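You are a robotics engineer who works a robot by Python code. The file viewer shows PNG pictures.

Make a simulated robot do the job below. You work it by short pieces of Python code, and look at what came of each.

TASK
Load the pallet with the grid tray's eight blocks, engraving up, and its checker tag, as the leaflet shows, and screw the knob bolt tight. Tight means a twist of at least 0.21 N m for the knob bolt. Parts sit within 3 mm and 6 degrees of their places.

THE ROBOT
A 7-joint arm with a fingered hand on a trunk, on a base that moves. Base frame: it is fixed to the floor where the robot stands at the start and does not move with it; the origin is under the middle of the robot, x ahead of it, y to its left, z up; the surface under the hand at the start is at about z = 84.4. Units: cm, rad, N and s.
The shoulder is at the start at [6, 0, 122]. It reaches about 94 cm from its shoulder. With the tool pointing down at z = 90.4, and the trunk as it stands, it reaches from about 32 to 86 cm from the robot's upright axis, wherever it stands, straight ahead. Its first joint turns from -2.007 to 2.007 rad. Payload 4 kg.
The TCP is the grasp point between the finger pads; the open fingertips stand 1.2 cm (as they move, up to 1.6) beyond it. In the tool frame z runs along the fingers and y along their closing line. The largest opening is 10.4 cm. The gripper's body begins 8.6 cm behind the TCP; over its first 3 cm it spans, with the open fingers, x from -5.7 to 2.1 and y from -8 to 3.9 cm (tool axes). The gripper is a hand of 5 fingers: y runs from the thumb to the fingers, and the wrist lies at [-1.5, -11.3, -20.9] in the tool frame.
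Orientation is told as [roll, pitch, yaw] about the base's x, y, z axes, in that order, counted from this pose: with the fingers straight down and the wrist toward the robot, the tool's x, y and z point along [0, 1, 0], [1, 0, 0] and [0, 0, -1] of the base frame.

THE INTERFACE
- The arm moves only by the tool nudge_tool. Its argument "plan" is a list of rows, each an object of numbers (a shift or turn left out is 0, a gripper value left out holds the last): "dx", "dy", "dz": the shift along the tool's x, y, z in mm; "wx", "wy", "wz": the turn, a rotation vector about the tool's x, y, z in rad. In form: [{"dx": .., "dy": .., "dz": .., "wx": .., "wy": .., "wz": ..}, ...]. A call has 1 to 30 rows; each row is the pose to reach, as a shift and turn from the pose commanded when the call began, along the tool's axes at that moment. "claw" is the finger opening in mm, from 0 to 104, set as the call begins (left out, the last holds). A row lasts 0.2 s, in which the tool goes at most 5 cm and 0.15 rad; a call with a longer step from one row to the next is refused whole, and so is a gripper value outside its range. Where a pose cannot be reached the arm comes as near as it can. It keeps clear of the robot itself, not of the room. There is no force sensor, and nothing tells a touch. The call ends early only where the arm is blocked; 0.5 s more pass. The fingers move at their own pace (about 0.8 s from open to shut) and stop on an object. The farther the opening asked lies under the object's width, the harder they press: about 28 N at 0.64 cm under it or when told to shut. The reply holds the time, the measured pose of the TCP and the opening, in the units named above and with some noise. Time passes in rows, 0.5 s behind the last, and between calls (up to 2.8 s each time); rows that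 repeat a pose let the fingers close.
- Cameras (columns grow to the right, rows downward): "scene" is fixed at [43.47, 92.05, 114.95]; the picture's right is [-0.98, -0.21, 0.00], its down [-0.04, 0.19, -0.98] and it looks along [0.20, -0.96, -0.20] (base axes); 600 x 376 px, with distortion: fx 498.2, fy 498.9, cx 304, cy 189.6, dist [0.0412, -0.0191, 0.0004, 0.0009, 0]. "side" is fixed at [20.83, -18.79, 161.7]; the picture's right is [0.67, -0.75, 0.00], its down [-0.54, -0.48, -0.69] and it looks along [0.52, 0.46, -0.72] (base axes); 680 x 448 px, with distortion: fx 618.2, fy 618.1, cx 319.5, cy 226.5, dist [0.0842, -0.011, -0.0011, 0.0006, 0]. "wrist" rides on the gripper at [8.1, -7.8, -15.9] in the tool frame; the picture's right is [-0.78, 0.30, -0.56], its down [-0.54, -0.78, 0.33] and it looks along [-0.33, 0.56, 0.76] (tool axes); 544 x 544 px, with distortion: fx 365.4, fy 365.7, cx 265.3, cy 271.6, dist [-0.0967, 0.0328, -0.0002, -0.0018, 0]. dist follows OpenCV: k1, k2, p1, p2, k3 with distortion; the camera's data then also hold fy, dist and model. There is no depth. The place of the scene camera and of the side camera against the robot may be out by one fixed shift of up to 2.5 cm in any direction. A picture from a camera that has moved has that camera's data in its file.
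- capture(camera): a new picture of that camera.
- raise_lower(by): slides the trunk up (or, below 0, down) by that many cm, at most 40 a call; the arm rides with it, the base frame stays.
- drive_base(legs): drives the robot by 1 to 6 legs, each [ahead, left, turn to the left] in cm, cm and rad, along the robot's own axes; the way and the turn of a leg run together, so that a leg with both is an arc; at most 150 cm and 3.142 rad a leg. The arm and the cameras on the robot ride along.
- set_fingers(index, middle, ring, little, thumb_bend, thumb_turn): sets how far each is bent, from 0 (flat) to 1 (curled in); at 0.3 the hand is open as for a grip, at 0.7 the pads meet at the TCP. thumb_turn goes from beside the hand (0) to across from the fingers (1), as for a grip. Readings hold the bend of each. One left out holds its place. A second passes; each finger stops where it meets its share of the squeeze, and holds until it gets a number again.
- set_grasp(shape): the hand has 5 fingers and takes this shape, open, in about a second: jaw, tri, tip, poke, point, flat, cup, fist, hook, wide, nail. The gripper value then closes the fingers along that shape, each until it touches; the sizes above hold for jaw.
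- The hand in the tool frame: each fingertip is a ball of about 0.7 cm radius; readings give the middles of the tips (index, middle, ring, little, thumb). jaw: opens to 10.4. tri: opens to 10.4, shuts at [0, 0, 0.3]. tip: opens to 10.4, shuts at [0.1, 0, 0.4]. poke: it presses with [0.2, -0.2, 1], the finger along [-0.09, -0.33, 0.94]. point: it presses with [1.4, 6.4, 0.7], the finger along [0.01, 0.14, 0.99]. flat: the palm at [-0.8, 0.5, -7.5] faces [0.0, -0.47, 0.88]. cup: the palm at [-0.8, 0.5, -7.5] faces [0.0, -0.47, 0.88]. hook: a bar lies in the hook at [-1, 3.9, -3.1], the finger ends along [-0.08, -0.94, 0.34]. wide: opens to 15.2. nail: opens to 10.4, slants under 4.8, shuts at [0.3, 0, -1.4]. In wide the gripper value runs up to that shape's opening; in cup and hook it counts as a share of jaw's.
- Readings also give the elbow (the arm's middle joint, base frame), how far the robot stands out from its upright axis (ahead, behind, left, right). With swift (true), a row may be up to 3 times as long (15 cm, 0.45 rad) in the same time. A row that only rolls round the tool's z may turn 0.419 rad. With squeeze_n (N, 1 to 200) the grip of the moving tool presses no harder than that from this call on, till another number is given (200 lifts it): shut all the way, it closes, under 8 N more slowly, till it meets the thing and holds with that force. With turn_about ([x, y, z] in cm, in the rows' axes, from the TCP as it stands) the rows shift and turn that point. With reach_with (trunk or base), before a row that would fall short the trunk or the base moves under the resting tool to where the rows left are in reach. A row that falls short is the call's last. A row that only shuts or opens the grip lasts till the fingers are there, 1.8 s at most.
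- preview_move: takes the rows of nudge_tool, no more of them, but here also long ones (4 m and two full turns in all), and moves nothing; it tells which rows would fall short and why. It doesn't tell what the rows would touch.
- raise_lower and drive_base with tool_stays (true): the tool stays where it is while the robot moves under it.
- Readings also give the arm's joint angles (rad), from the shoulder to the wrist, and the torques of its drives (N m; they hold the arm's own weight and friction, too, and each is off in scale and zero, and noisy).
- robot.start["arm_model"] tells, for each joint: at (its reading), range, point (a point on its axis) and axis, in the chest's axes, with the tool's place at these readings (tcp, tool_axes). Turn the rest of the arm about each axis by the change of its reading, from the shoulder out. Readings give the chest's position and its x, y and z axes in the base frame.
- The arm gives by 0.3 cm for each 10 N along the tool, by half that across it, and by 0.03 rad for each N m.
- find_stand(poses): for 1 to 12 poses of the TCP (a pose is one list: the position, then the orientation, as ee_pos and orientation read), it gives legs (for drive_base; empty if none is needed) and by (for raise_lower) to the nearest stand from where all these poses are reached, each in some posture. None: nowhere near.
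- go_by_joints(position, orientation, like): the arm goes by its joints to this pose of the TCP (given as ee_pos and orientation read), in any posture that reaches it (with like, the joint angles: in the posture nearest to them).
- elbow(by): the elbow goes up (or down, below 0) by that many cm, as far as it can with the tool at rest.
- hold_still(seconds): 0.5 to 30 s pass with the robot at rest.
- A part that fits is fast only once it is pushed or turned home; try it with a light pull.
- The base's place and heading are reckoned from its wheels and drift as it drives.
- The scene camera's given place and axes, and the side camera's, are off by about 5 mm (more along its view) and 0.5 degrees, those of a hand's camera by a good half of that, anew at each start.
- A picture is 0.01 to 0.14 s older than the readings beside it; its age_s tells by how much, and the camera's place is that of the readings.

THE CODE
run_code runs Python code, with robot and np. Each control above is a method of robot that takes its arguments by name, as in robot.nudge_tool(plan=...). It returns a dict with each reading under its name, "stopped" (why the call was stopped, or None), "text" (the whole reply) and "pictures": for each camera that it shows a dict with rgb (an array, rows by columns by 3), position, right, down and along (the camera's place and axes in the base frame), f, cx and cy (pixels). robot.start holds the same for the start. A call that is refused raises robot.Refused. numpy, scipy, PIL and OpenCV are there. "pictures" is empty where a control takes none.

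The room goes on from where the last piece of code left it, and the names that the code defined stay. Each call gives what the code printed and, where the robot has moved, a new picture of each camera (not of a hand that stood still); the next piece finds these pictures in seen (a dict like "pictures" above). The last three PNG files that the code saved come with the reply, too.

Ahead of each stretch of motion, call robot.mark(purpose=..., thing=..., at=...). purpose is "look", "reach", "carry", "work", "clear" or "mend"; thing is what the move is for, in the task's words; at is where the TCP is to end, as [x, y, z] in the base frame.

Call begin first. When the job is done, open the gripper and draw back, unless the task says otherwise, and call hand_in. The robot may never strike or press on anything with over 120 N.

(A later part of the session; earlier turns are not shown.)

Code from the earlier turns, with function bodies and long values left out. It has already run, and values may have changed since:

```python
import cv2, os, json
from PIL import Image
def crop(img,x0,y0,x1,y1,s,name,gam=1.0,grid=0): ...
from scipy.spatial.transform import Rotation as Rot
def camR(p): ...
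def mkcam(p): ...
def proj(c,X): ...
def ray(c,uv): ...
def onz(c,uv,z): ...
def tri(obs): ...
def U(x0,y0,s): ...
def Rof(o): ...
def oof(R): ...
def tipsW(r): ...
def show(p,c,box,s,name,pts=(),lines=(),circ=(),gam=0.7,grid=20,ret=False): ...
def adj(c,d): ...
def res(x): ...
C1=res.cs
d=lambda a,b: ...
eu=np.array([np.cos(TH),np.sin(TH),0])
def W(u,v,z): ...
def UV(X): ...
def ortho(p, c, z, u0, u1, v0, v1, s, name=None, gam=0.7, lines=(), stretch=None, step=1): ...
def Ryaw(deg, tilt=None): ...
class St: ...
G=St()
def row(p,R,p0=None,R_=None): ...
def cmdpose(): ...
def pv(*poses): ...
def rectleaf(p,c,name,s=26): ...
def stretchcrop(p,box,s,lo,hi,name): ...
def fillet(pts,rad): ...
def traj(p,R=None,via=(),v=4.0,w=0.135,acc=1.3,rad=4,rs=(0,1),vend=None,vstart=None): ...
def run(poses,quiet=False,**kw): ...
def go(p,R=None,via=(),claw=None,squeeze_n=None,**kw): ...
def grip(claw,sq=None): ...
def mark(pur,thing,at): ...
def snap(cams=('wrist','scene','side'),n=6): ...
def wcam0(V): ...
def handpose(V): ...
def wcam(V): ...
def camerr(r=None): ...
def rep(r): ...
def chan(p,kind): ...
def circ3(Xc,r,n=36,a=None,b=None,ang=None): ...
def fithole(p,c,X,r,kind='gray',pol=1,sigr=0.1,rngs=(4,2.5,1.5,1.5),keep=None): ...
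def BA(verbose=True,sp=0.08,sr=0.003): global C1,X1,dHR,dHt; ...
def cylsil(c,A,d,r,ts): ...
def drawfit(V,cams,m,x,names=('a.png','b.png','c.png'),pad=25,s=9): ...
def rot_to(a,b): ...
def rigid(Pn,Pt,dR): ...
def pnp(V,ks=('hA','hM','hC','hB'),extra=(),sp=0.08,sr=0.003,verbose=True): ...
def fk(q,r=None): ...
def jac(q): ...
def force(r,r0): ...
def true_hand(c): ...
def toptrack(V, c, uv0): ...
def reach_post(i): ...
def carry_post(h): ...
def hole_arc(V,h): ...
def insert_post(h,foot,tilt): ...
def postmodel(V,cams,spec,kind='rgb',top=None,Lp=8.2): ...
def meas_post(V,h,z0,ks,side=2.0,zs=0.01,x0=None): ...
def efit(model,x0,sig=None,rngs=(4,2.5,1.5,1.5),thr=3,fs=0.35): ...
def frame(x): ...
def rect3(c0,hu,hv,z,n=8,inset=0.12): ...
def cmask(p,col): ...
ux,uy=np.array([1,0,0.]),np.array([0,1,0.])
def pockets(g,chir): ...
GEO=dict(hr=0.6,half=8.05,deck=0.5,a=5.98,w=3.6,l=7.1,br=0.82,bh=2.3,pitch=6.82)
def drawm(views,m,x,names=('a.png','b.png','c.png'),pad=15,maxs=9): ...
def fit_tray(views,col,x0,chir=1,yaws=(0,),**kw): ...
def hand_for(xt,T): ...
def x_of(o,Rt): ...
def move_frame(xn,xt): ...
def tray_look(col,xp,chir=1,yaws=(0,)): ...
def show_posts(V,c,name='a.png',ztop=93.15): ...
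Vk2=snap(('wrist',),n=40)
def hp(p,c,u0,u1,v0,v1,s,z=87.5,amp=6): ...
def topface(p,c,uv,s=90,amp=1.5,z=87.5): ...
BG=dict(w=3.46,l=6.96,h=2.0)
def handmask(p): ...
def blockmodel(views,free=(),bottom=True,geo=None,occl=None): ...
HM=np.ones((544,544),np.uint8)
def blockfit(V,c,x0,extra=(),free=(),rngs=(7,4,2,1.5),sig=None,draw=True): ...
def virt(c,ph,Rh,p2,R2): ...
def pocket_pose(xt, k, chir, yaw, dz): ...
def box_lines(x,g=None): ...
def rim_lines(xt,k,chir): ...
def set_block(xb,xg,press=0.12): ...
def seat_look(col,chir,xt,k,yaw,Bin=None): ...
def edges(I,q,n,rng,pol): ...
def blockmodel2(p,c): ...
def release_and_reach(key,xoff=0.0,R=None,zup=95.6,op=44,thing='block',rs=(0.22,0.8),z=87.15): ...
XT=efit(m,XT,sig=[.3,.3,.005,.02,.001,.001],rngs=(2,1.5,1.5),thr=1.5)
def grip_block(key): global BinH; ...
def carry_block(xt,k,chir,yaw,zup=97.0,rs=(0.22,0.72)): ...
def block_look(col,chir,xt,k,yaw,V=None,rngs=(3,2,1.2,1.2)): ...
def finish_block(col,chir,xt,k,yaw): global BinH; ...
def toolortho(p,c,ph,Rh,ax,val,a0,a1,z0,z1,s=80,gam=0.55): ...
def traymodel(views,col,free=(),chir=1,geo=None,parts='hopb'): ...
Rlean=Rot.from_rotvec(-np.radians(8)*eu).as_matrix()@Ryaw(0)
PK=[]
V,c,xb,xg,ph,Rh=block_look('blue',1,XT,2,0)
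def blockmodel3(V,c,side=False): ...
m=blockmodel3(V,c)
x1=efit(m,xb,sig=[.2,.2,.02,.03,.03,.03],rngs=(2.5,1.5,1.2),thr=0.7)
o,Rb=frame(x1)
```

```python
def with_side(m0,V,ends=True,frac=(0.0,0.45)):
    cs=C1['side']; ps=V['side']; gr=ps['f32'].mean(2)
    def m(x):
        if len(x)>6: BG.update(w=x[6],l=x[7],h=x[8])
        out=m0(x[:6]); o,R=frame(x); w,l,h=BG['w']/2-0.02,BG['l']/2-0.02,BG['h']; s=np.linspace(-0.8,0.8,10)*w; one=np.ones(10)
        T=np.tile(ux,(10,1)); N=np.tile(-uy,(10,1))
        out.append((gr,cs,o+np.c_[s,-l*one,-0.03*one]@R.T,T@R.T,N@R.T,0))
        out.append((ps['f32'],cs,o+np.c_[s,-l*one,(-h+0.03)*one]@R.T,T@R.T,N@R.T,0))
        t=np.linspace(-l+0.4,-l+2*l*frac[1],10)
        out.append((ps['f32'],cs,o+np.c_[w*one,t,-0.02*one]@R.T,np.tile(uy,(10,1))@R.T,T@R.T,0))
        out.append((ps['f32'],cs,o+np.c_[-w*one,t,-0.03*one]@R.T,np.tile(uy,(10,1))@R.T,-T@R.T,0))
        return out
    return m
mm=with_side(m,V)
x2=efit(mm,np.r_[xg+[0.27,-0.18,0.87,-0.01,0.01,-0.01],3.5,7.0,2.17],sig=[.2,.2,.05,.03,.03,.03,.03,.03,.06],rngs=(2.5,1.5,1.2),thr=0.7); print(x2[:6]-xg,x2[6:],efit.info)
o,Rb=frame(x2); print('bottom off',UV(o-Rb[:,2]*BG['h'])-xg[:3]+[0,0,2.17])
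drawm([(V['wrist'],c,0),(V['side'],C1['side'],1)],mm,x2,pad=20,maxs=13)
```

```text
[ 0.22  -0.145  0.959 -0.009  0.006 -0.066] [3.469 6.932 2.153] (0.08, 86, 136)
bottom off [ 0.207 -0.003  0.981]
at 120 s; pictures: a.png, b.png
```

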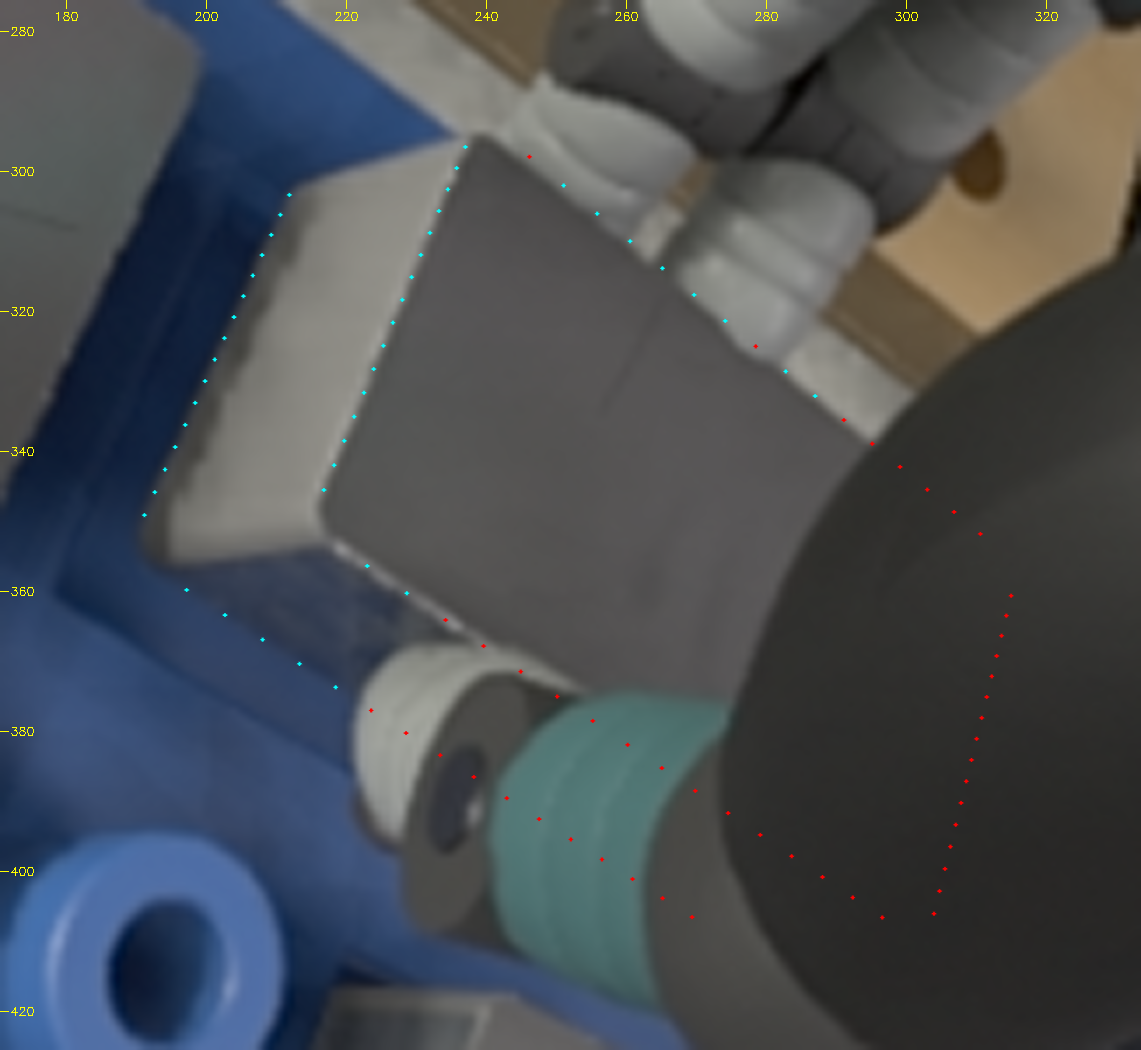

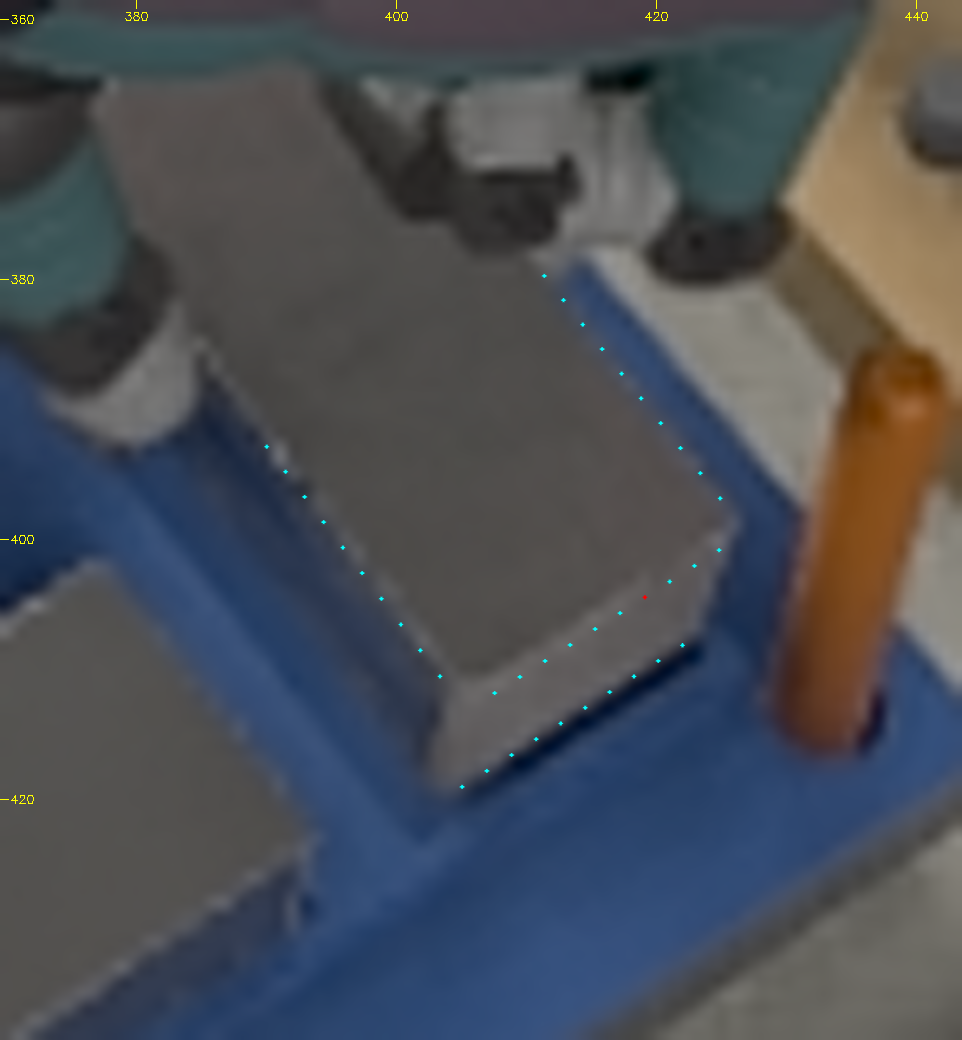

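```python
def mb(x):
    out=mm(np.r_[x,3.47,6.97,2.2]); return [e for i,e in enumerate(out) if not (e[1] is C1['side'] and e[0].ndim==2) and not (e[1] is c and e[0].ndim==2 and e[5]==0)]
x3=efit(mb,xg+[0.24,-0.1,0.95,-0.01,0.01,-0.035],sig=[.2,.2,.1,.03,.03,.002],rngs=(2,1.5,1.2),thr=0.7); print(x3-xg,efit.info)
o,Rb=frame(x3); print('bottom off',UV(o-Rb[:,2]*2.2)-xg[:3]+[0,0,2.17])
drawm([(V['wrist'],c,0),(V['side'],C1['side'],1)],mb,x3,pad=20,maxs=13)
```

```text
[ 0.185 -0.119  1.081 -0.019  0.002 -0.035] (0.12, 58, 110)
bottom off [ 0.181 -0.041  1.052]
at 120 s; pictures: a.png, b.png
```

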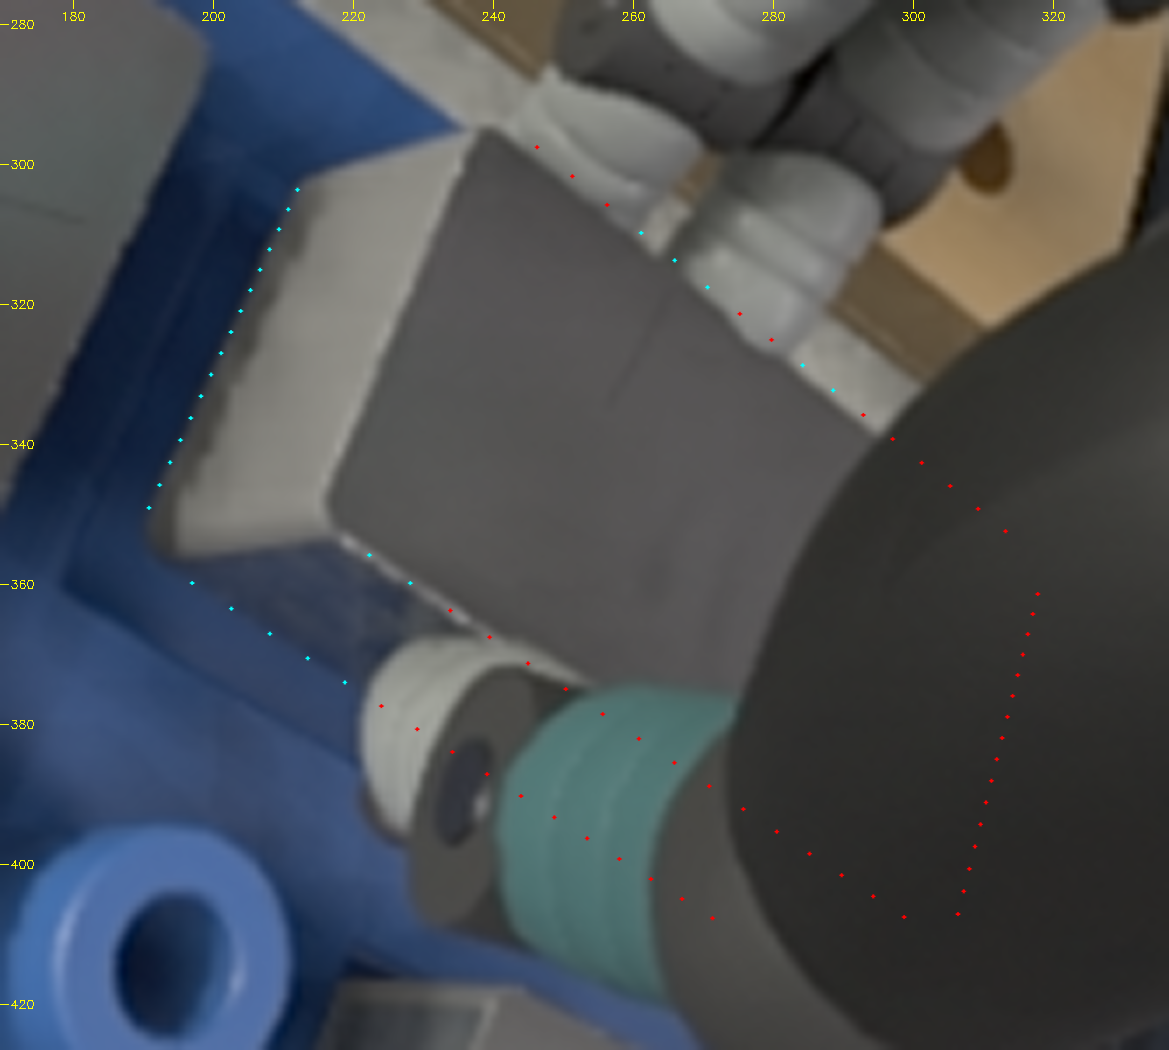

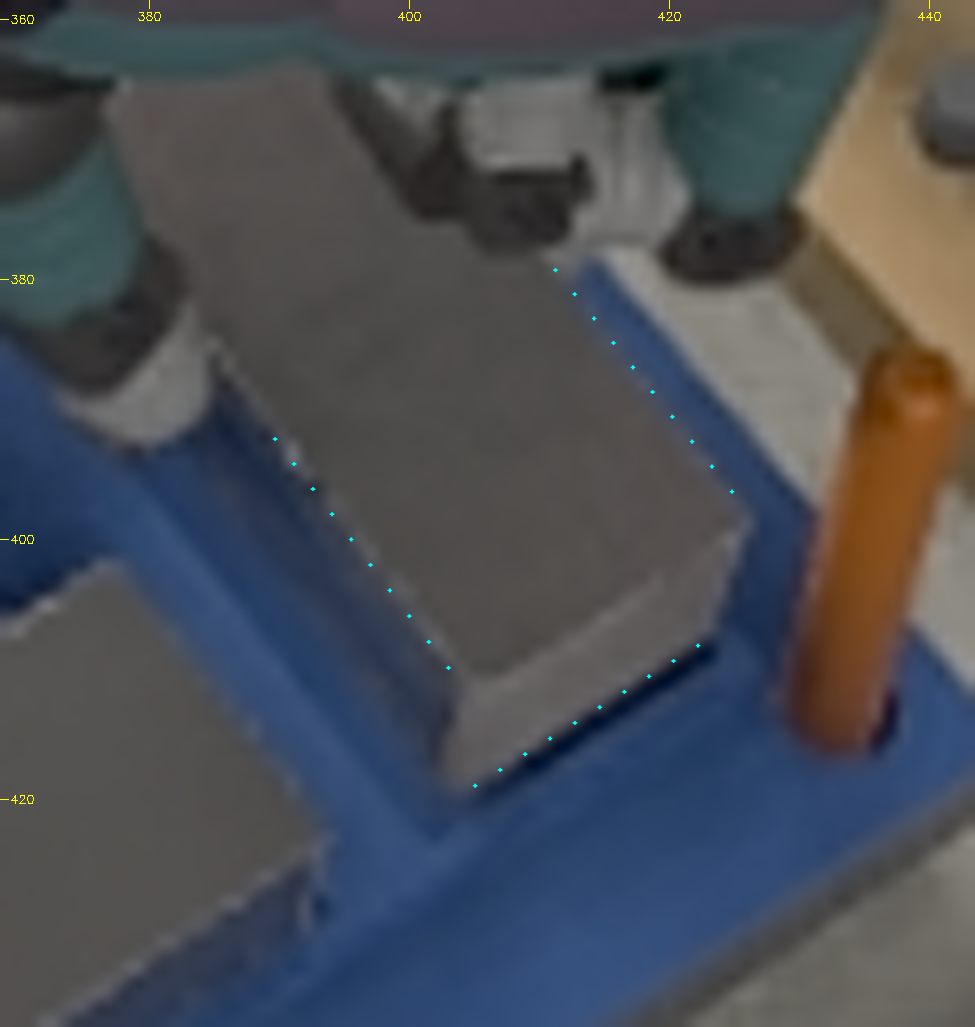

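```python
BG.update(w=3.48,l=6.97,h=2.18)
xg=pocket_pose(XT,2,1,0,0)
xb=xg+np.array([0.215,-0.125,1.0,-0.013,0.005,-0.035])
o,Rb=frame(xb); BinH=(Rh.T@(o-ph),Rh.T@Rb)
run([move_frame(xb,xg+np.r_[(xb-xg)[:2]*0.4,0.9,(xb-xg)[3:]*0.4]),move_frame(xb,xg+[0,0,0.72,0,0,0]),move_frame(xb,xg+[0,0,0.6,0,0,0])])
V,c,xb2,xg,ph,Rh=block_look('blue',1,XT,2,0,rngs=(1.5,1.2))
show(V['wrist'],c,(170,280,260,400),9,'b.png',lines=rim_lines(XT,2,1),gam=0.5)
show(V['side'],C1['side'],(365,350,450,435),13,'c.png',lines=rim_lines(XT,2,1),gam=0.6)
```

```text
t 120.7 cmd [ 4.306 -1.077 89.431] err(uvz) [ 0.037 -0.187 -0.035] rot [-0.     0.    -0.002] w 2.63 
tray seen [-0.055 -0.176 86.877 -0.003 -0.001  0.001] (0.06, 37, 88)
pred-goal [-0.033  0.108  0.642 -0.002  0.005  0.003]
fit-goal  [-0.04   0.082  0.634 -0.003  0.018  0.019] (0.12, 43, 96)
bottom off [-0.079  0.039]
at 121 s; pictures: scene, wrist, side, a.png, b.png, c.png
```

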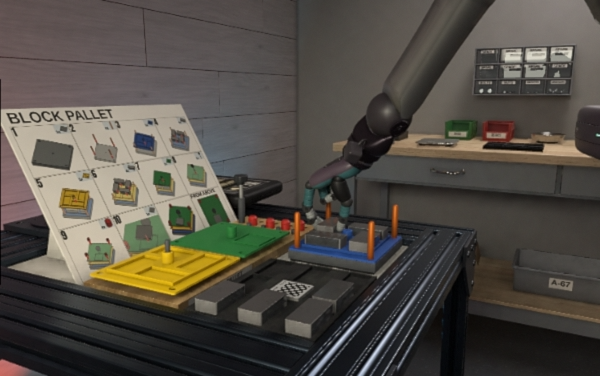

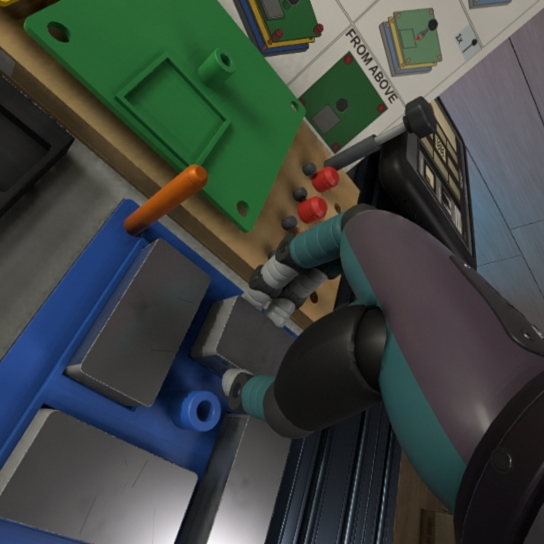

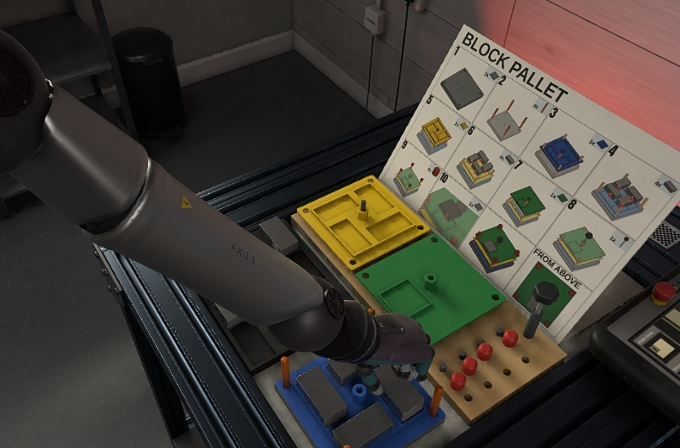

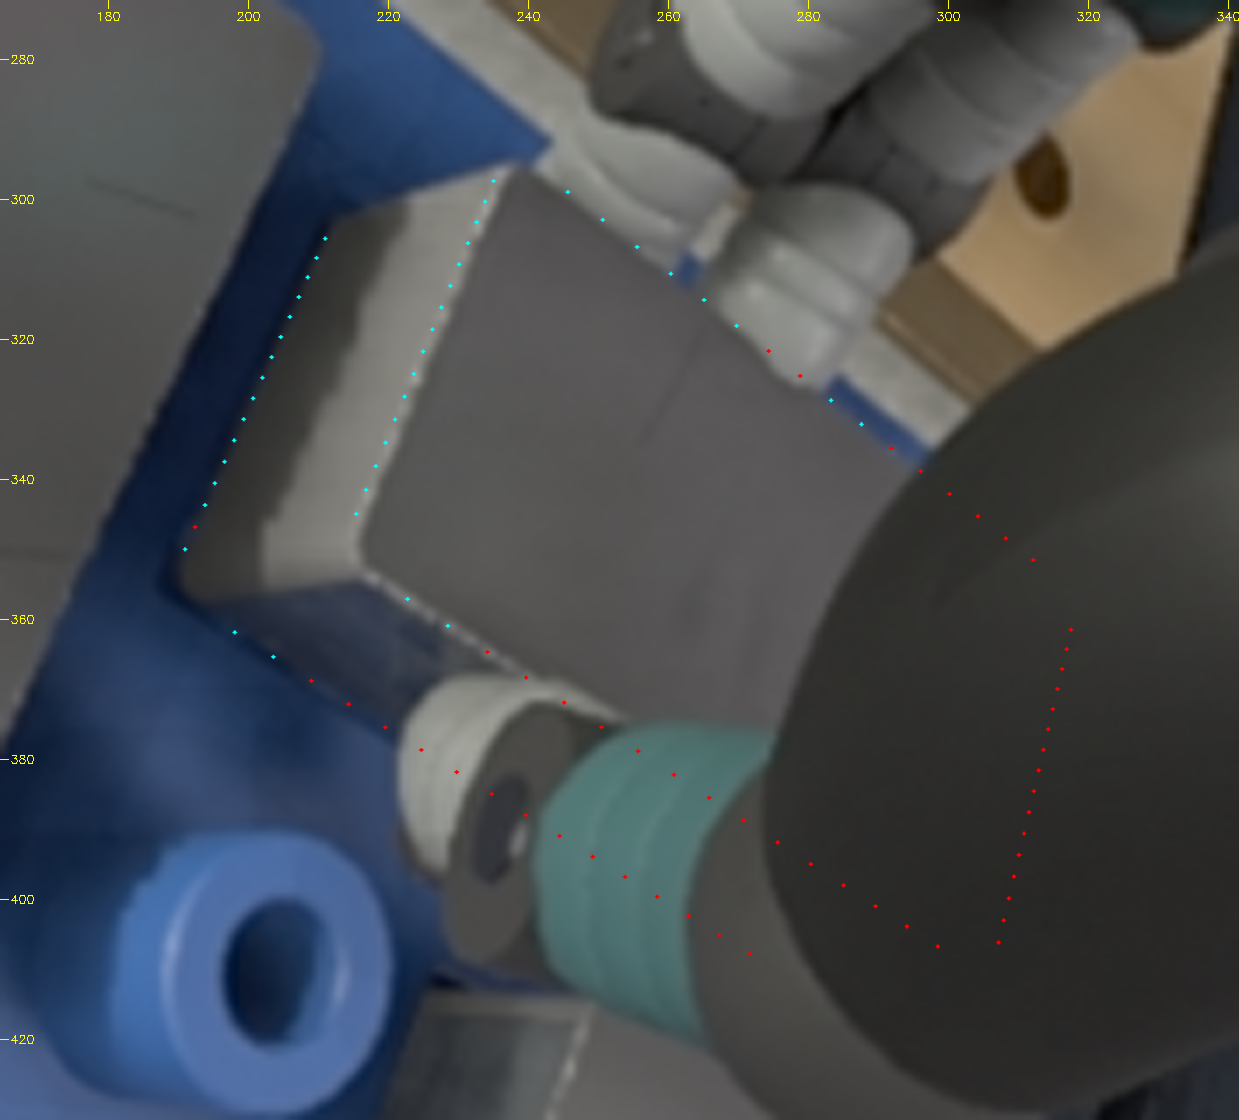

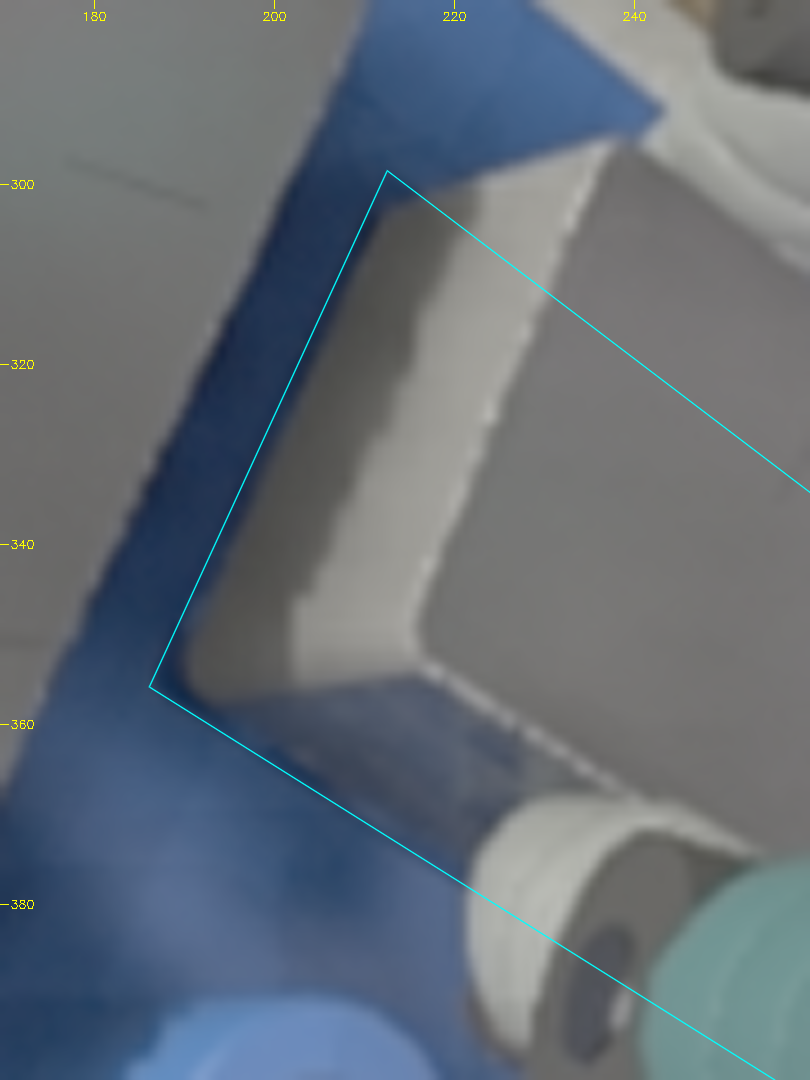

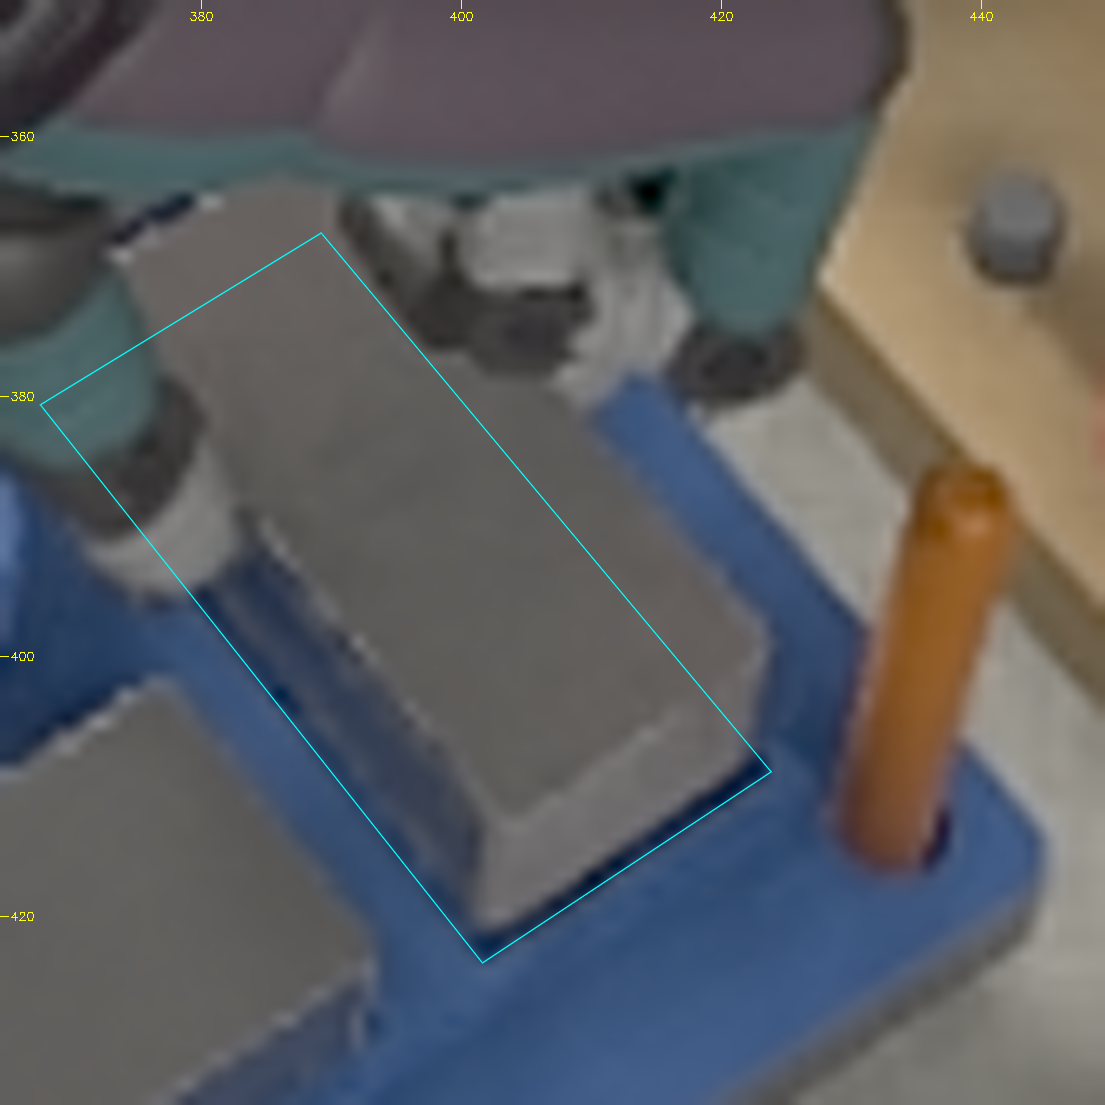

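```python
xb=xg+np.array([-0.025,0.07,0.63,0,0,0]); r0=G.r
r=run([move_frame(xb,xg+[0,0,z,0,0,0]) for z in (0.55,0.38,0.2,0.0,-0.12)]); print(force(r,r0)[0],r['fingertips'])
V,c=seat_look('blue',1,XT,2,0)
show(V['side'],C1['side'],(365,350,450,435),13,'c.png',lines=box_lines(xg)[:1],gam=0.6)
```

```text
t 121.9 cmd [ 4.331 -1.147 88.681] err(uvz) [ 0.076 -0.032  0.192] rot [ 0.002 -0.003  0.001] w 2.66 
[-0.965 -0.533 -2.583] [[0.76, 1.92, 0.44], [-0.89, 1.91, 0.24], [-2.49, -0.39, -6.59], [-3.68, -0.62, -7.07], [-0.07, -2.45, 0.35]]
tray seen [-0.031 -0.039 86.94  -0.001 -0.002 -0.   ] (0.06, 36, 88)
pred-goal [ 0.006  0.049  0.05  -0.001  0.004  0.001]
at 122 s; pictures: scene, wrist, side, a.png, b.png, c.png
```

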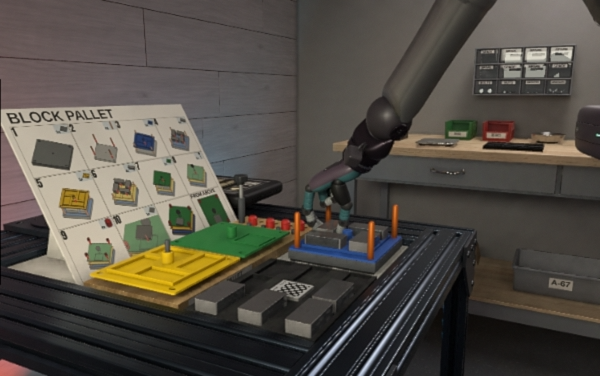

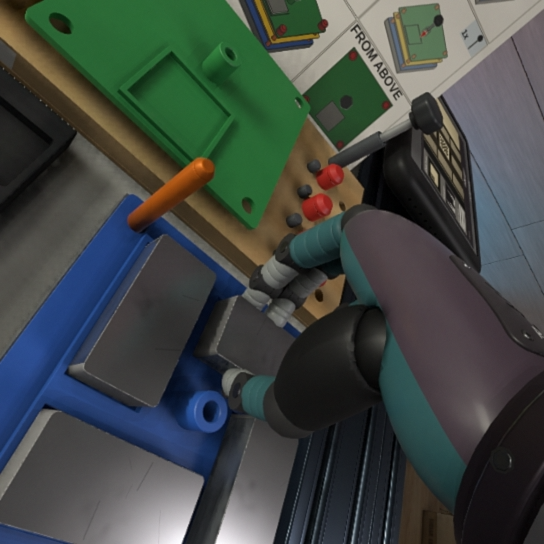

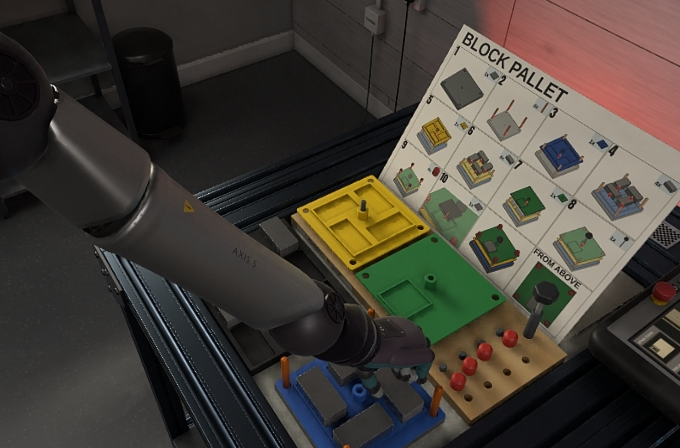

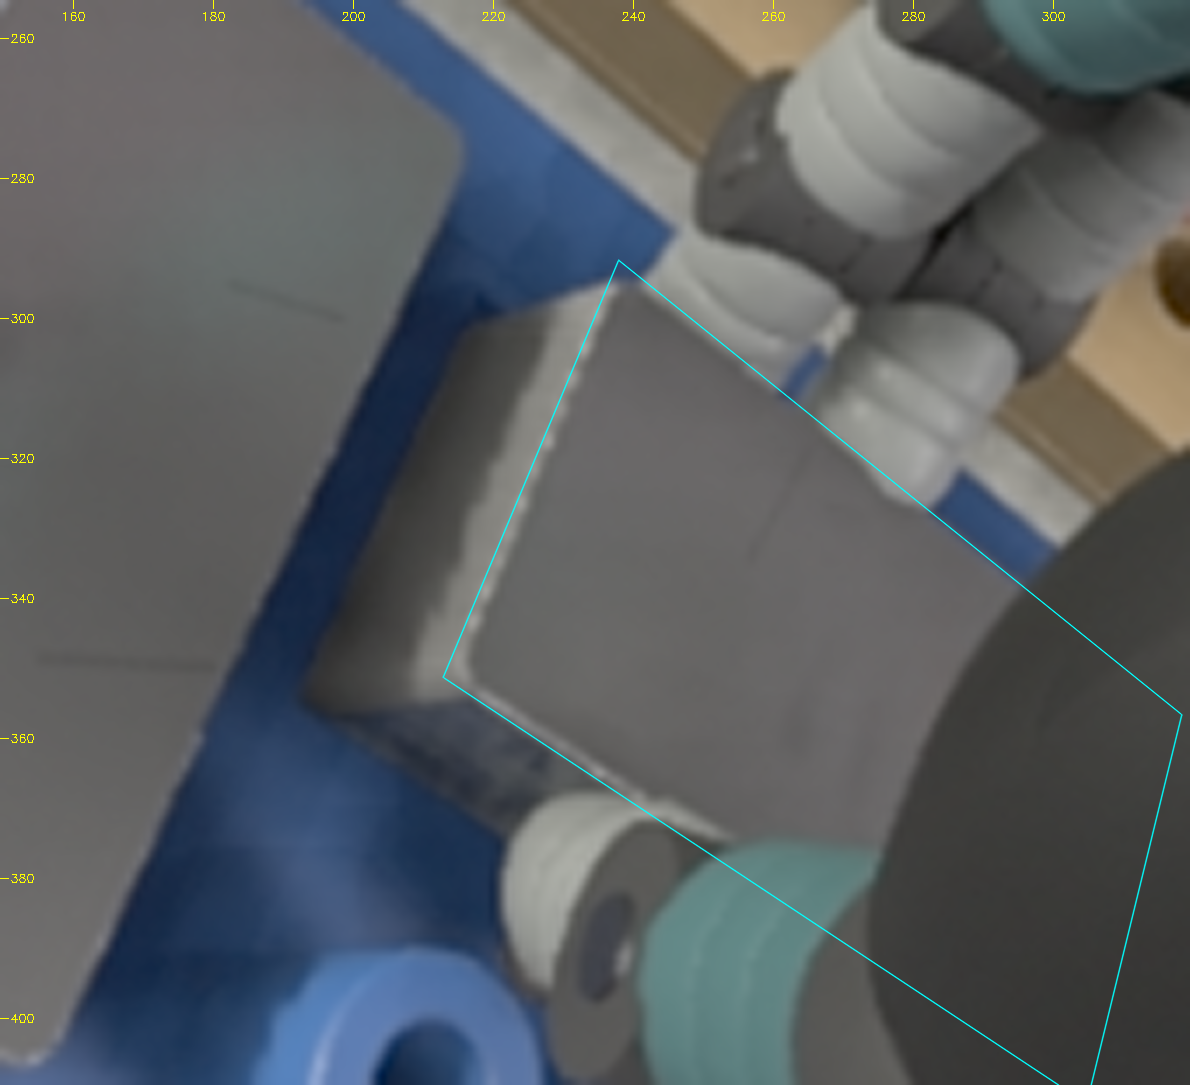

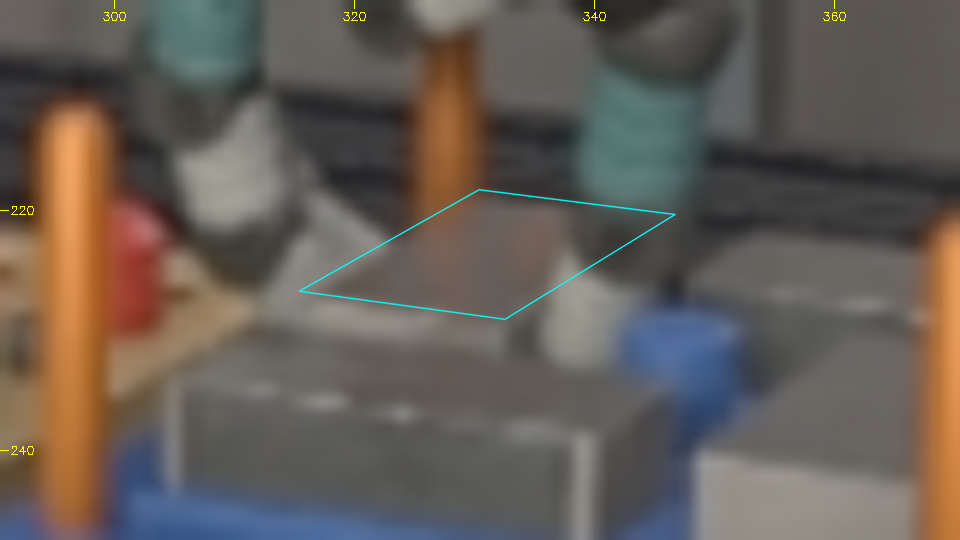

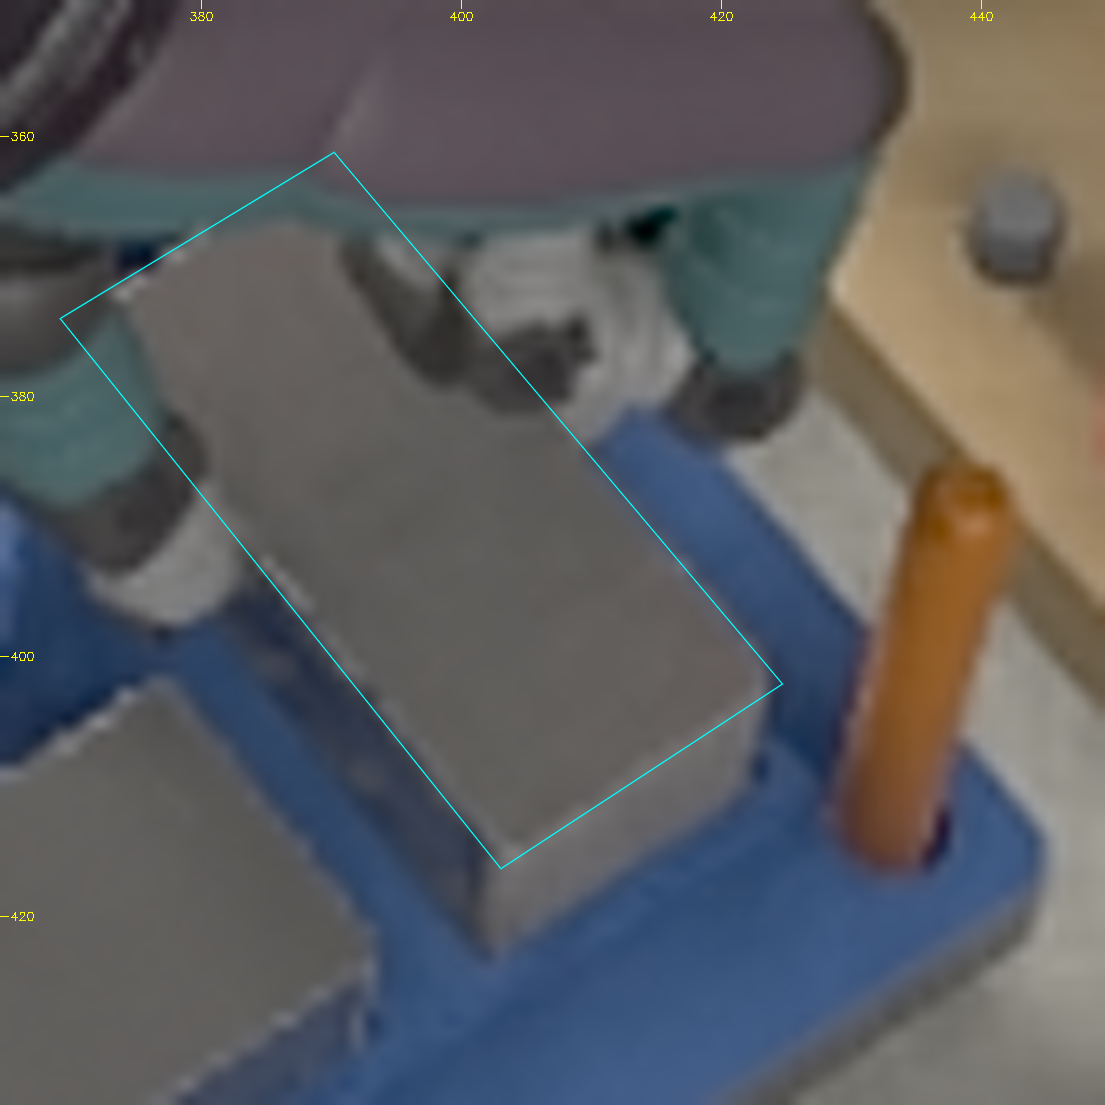

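```python
PK=[0,1,2,3]
views=[(Vk2['wrist'],wcam(Vk2),0),(V['side'],C1['side'],1),(V['scene'],C1['scene'],2)]
m=traymodel(views,'yellow',chir=-1,parts='hop')
xy=efit(m,[19.4,25.7,87.4,0,0,0],rngs=(4,2,1.5),thr=1.5); print(xy,efit.info); drawm(views,m,xy,names=('d.png','b.png'))
show(V['scene'],C1['scene'],(145,225,190,275),14,'c.png',pts=[W(xy[0],xy[1],z) for z in (89.6,91,92)],grid=10)
mark('clear','block',np.r_[G.p[:2],96]); grip(41)
R=Ryaw(0); p=W(xy[0],xy[1],xy[2]+1.78)-R@np.array([-0.03,0.05,0])
mark('reach','yellow tray',p)
go(p+[0,0,4.6],R,via=[np.r_[G.p[:2],97],np.r_[p[:2],97]],rad=2.5,rs=(0.25,0.8))
Vy=snap(); c=wcam(Vy)
xyw=fit_tray([(Vy['wrist'],c,0)],'yellow',xy,chir=-1,parts='hop')
```

```text
[19.532 25.646 87.491 -0.003 -0.002 -0.   ] (0.17, 467, 536)
t 123.3 cmd [ 4.331 -1.147 88.681] err(uvz) [-0.063 -0.197  0.013] rot [ 0.002  0.    -0.001] w 4.17 
t 126.8 cmd [19.482 25.676 93.871] err(uvz) [-0.042 -0.039 -0.   ] rot [-0.001 -0.002 -0.002] w 4.29 
tray [19.423 25.647 87.514 -0.001 -0.003 -0.   ] (0.09, 186, 248)
at 127 s; pictures: scene, wrist, side, b.png, c.png, a.png
```

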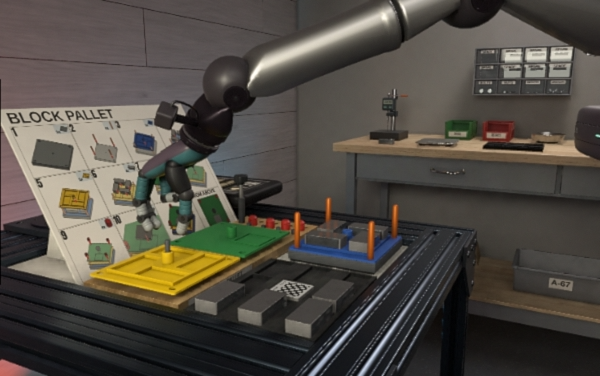

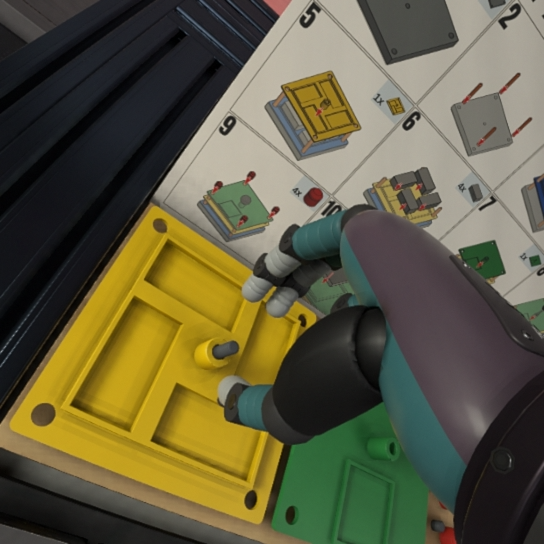

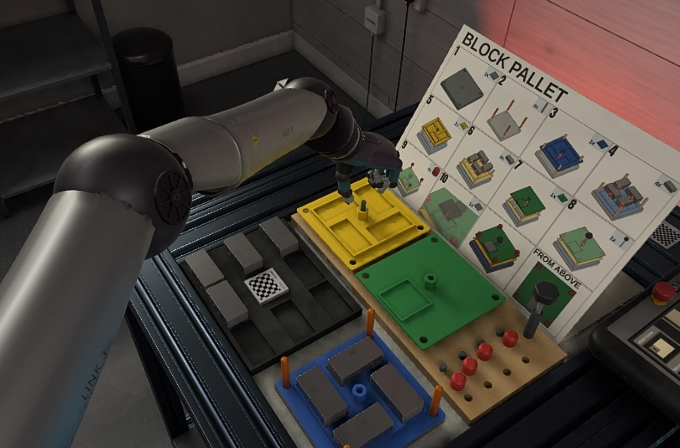

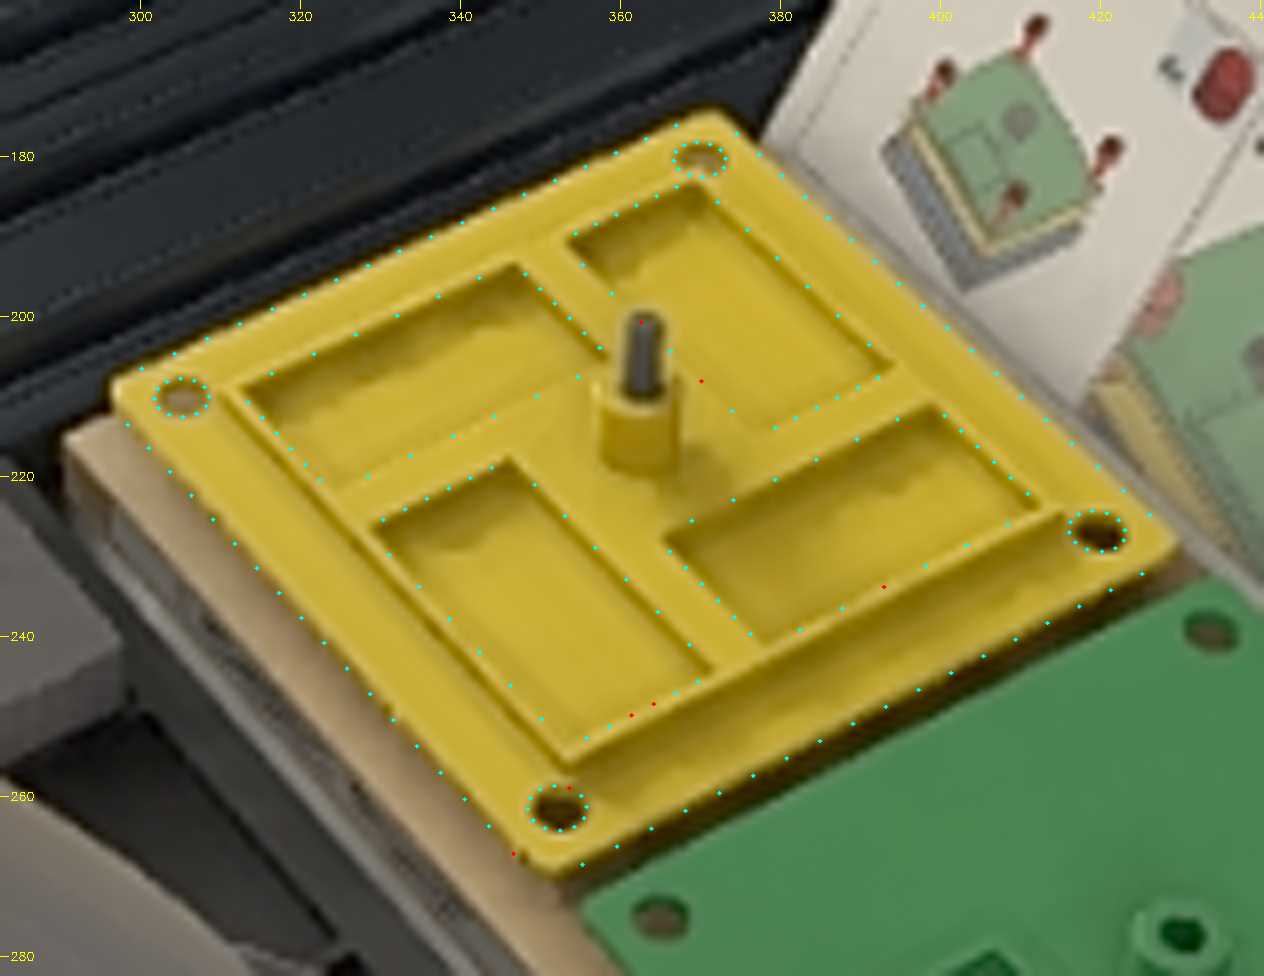

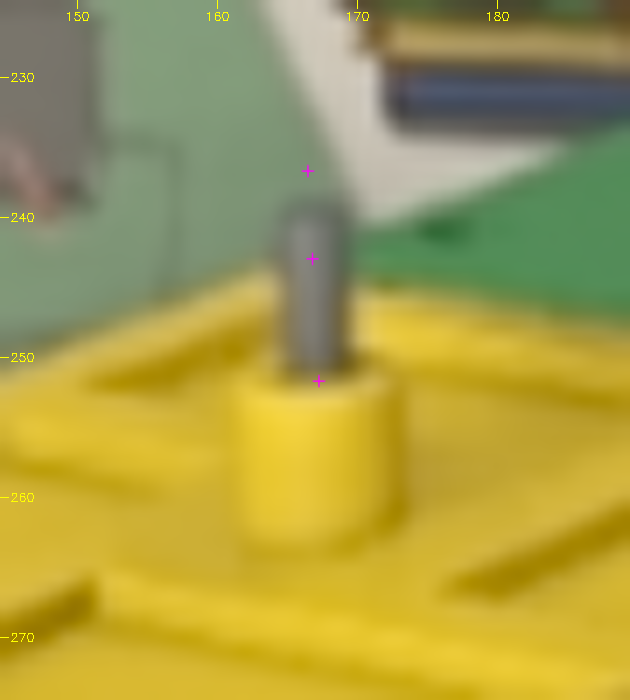

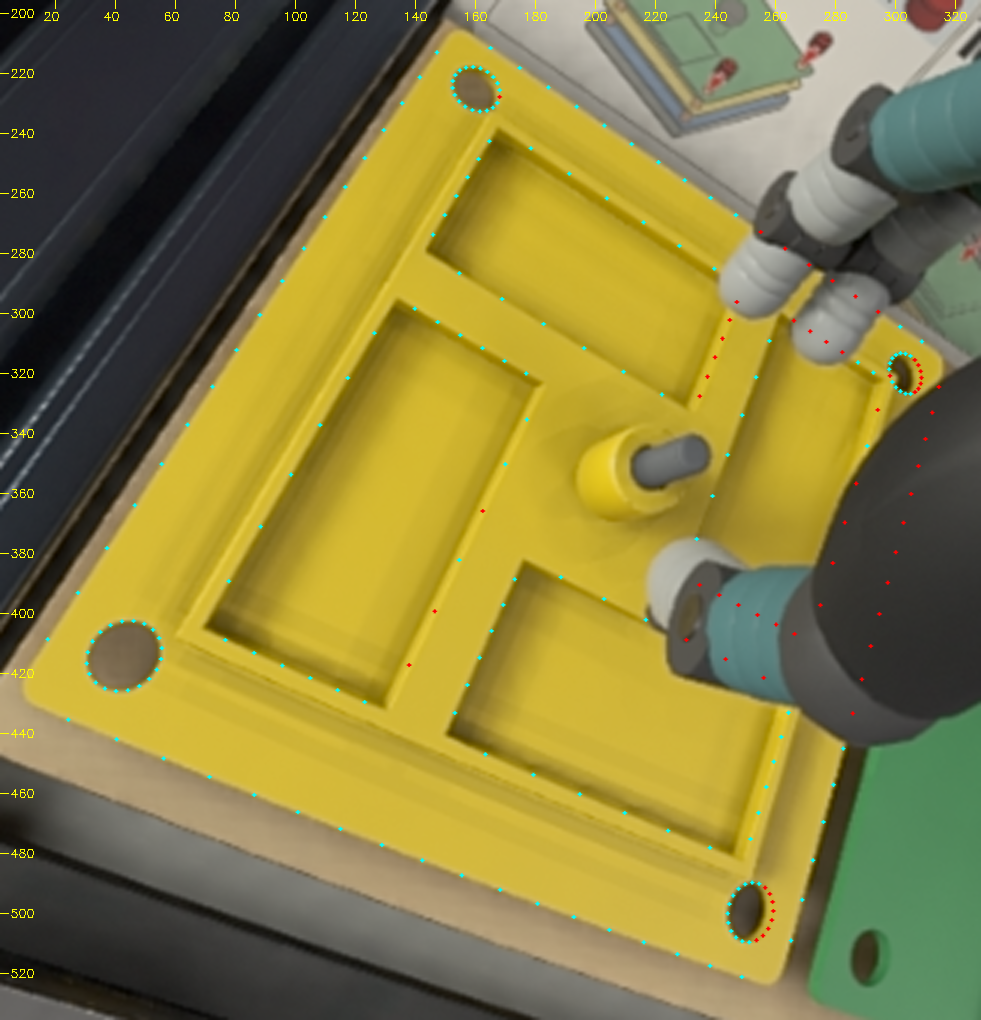

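```python
print(UV(G.p), G.R)
print(pockets(GEO,-1)); print(GEO)
```

```text
[19.482 25.676 93.871] [[ 0.25   0.968 -0.   ]
 [ 0.968 -0.25  -0.   ]
 [-0.    -0.    -1.   ]]
[(array([-4.155, -2.41 ]), array([1.81 , 3.555])), (array([-2.41 ,  4.155]), array([3.555, 1.81 ])), (array([4.155, 2.41 ]), array([1.81 , 3.555])), (array([ 2.41 , -4.155]), array([3.555, 1.81 ]))]
{'hr': 0.575, 'half': 8.0, 'deck': 0.47, 'a': 5.965, 'w': 3.62, 'l': 7.11, 'br': 0.82, 'bh': 2.2, 'pitch': 6.8, 'th': 0.35}
at 127 s; pictures: none, as the robot has not moved
```

```python
V=snap()
Image.fromarray(V['wrist']['rgb']).save('a.png'); Image.fromarray(V['side']['rgb']).save('b.png'); Image.fromarray(V['scene']['rgb']).save('c.png')
print(xyw,xy)
```

```text
[19.423 25.647 87.514 -0.001 -0.003 -0.   ] [19.532 25.646 87.491 -0.003 -0.002 -0.   ]
at 127 s; pictures: a.png, b.png, c.png
```

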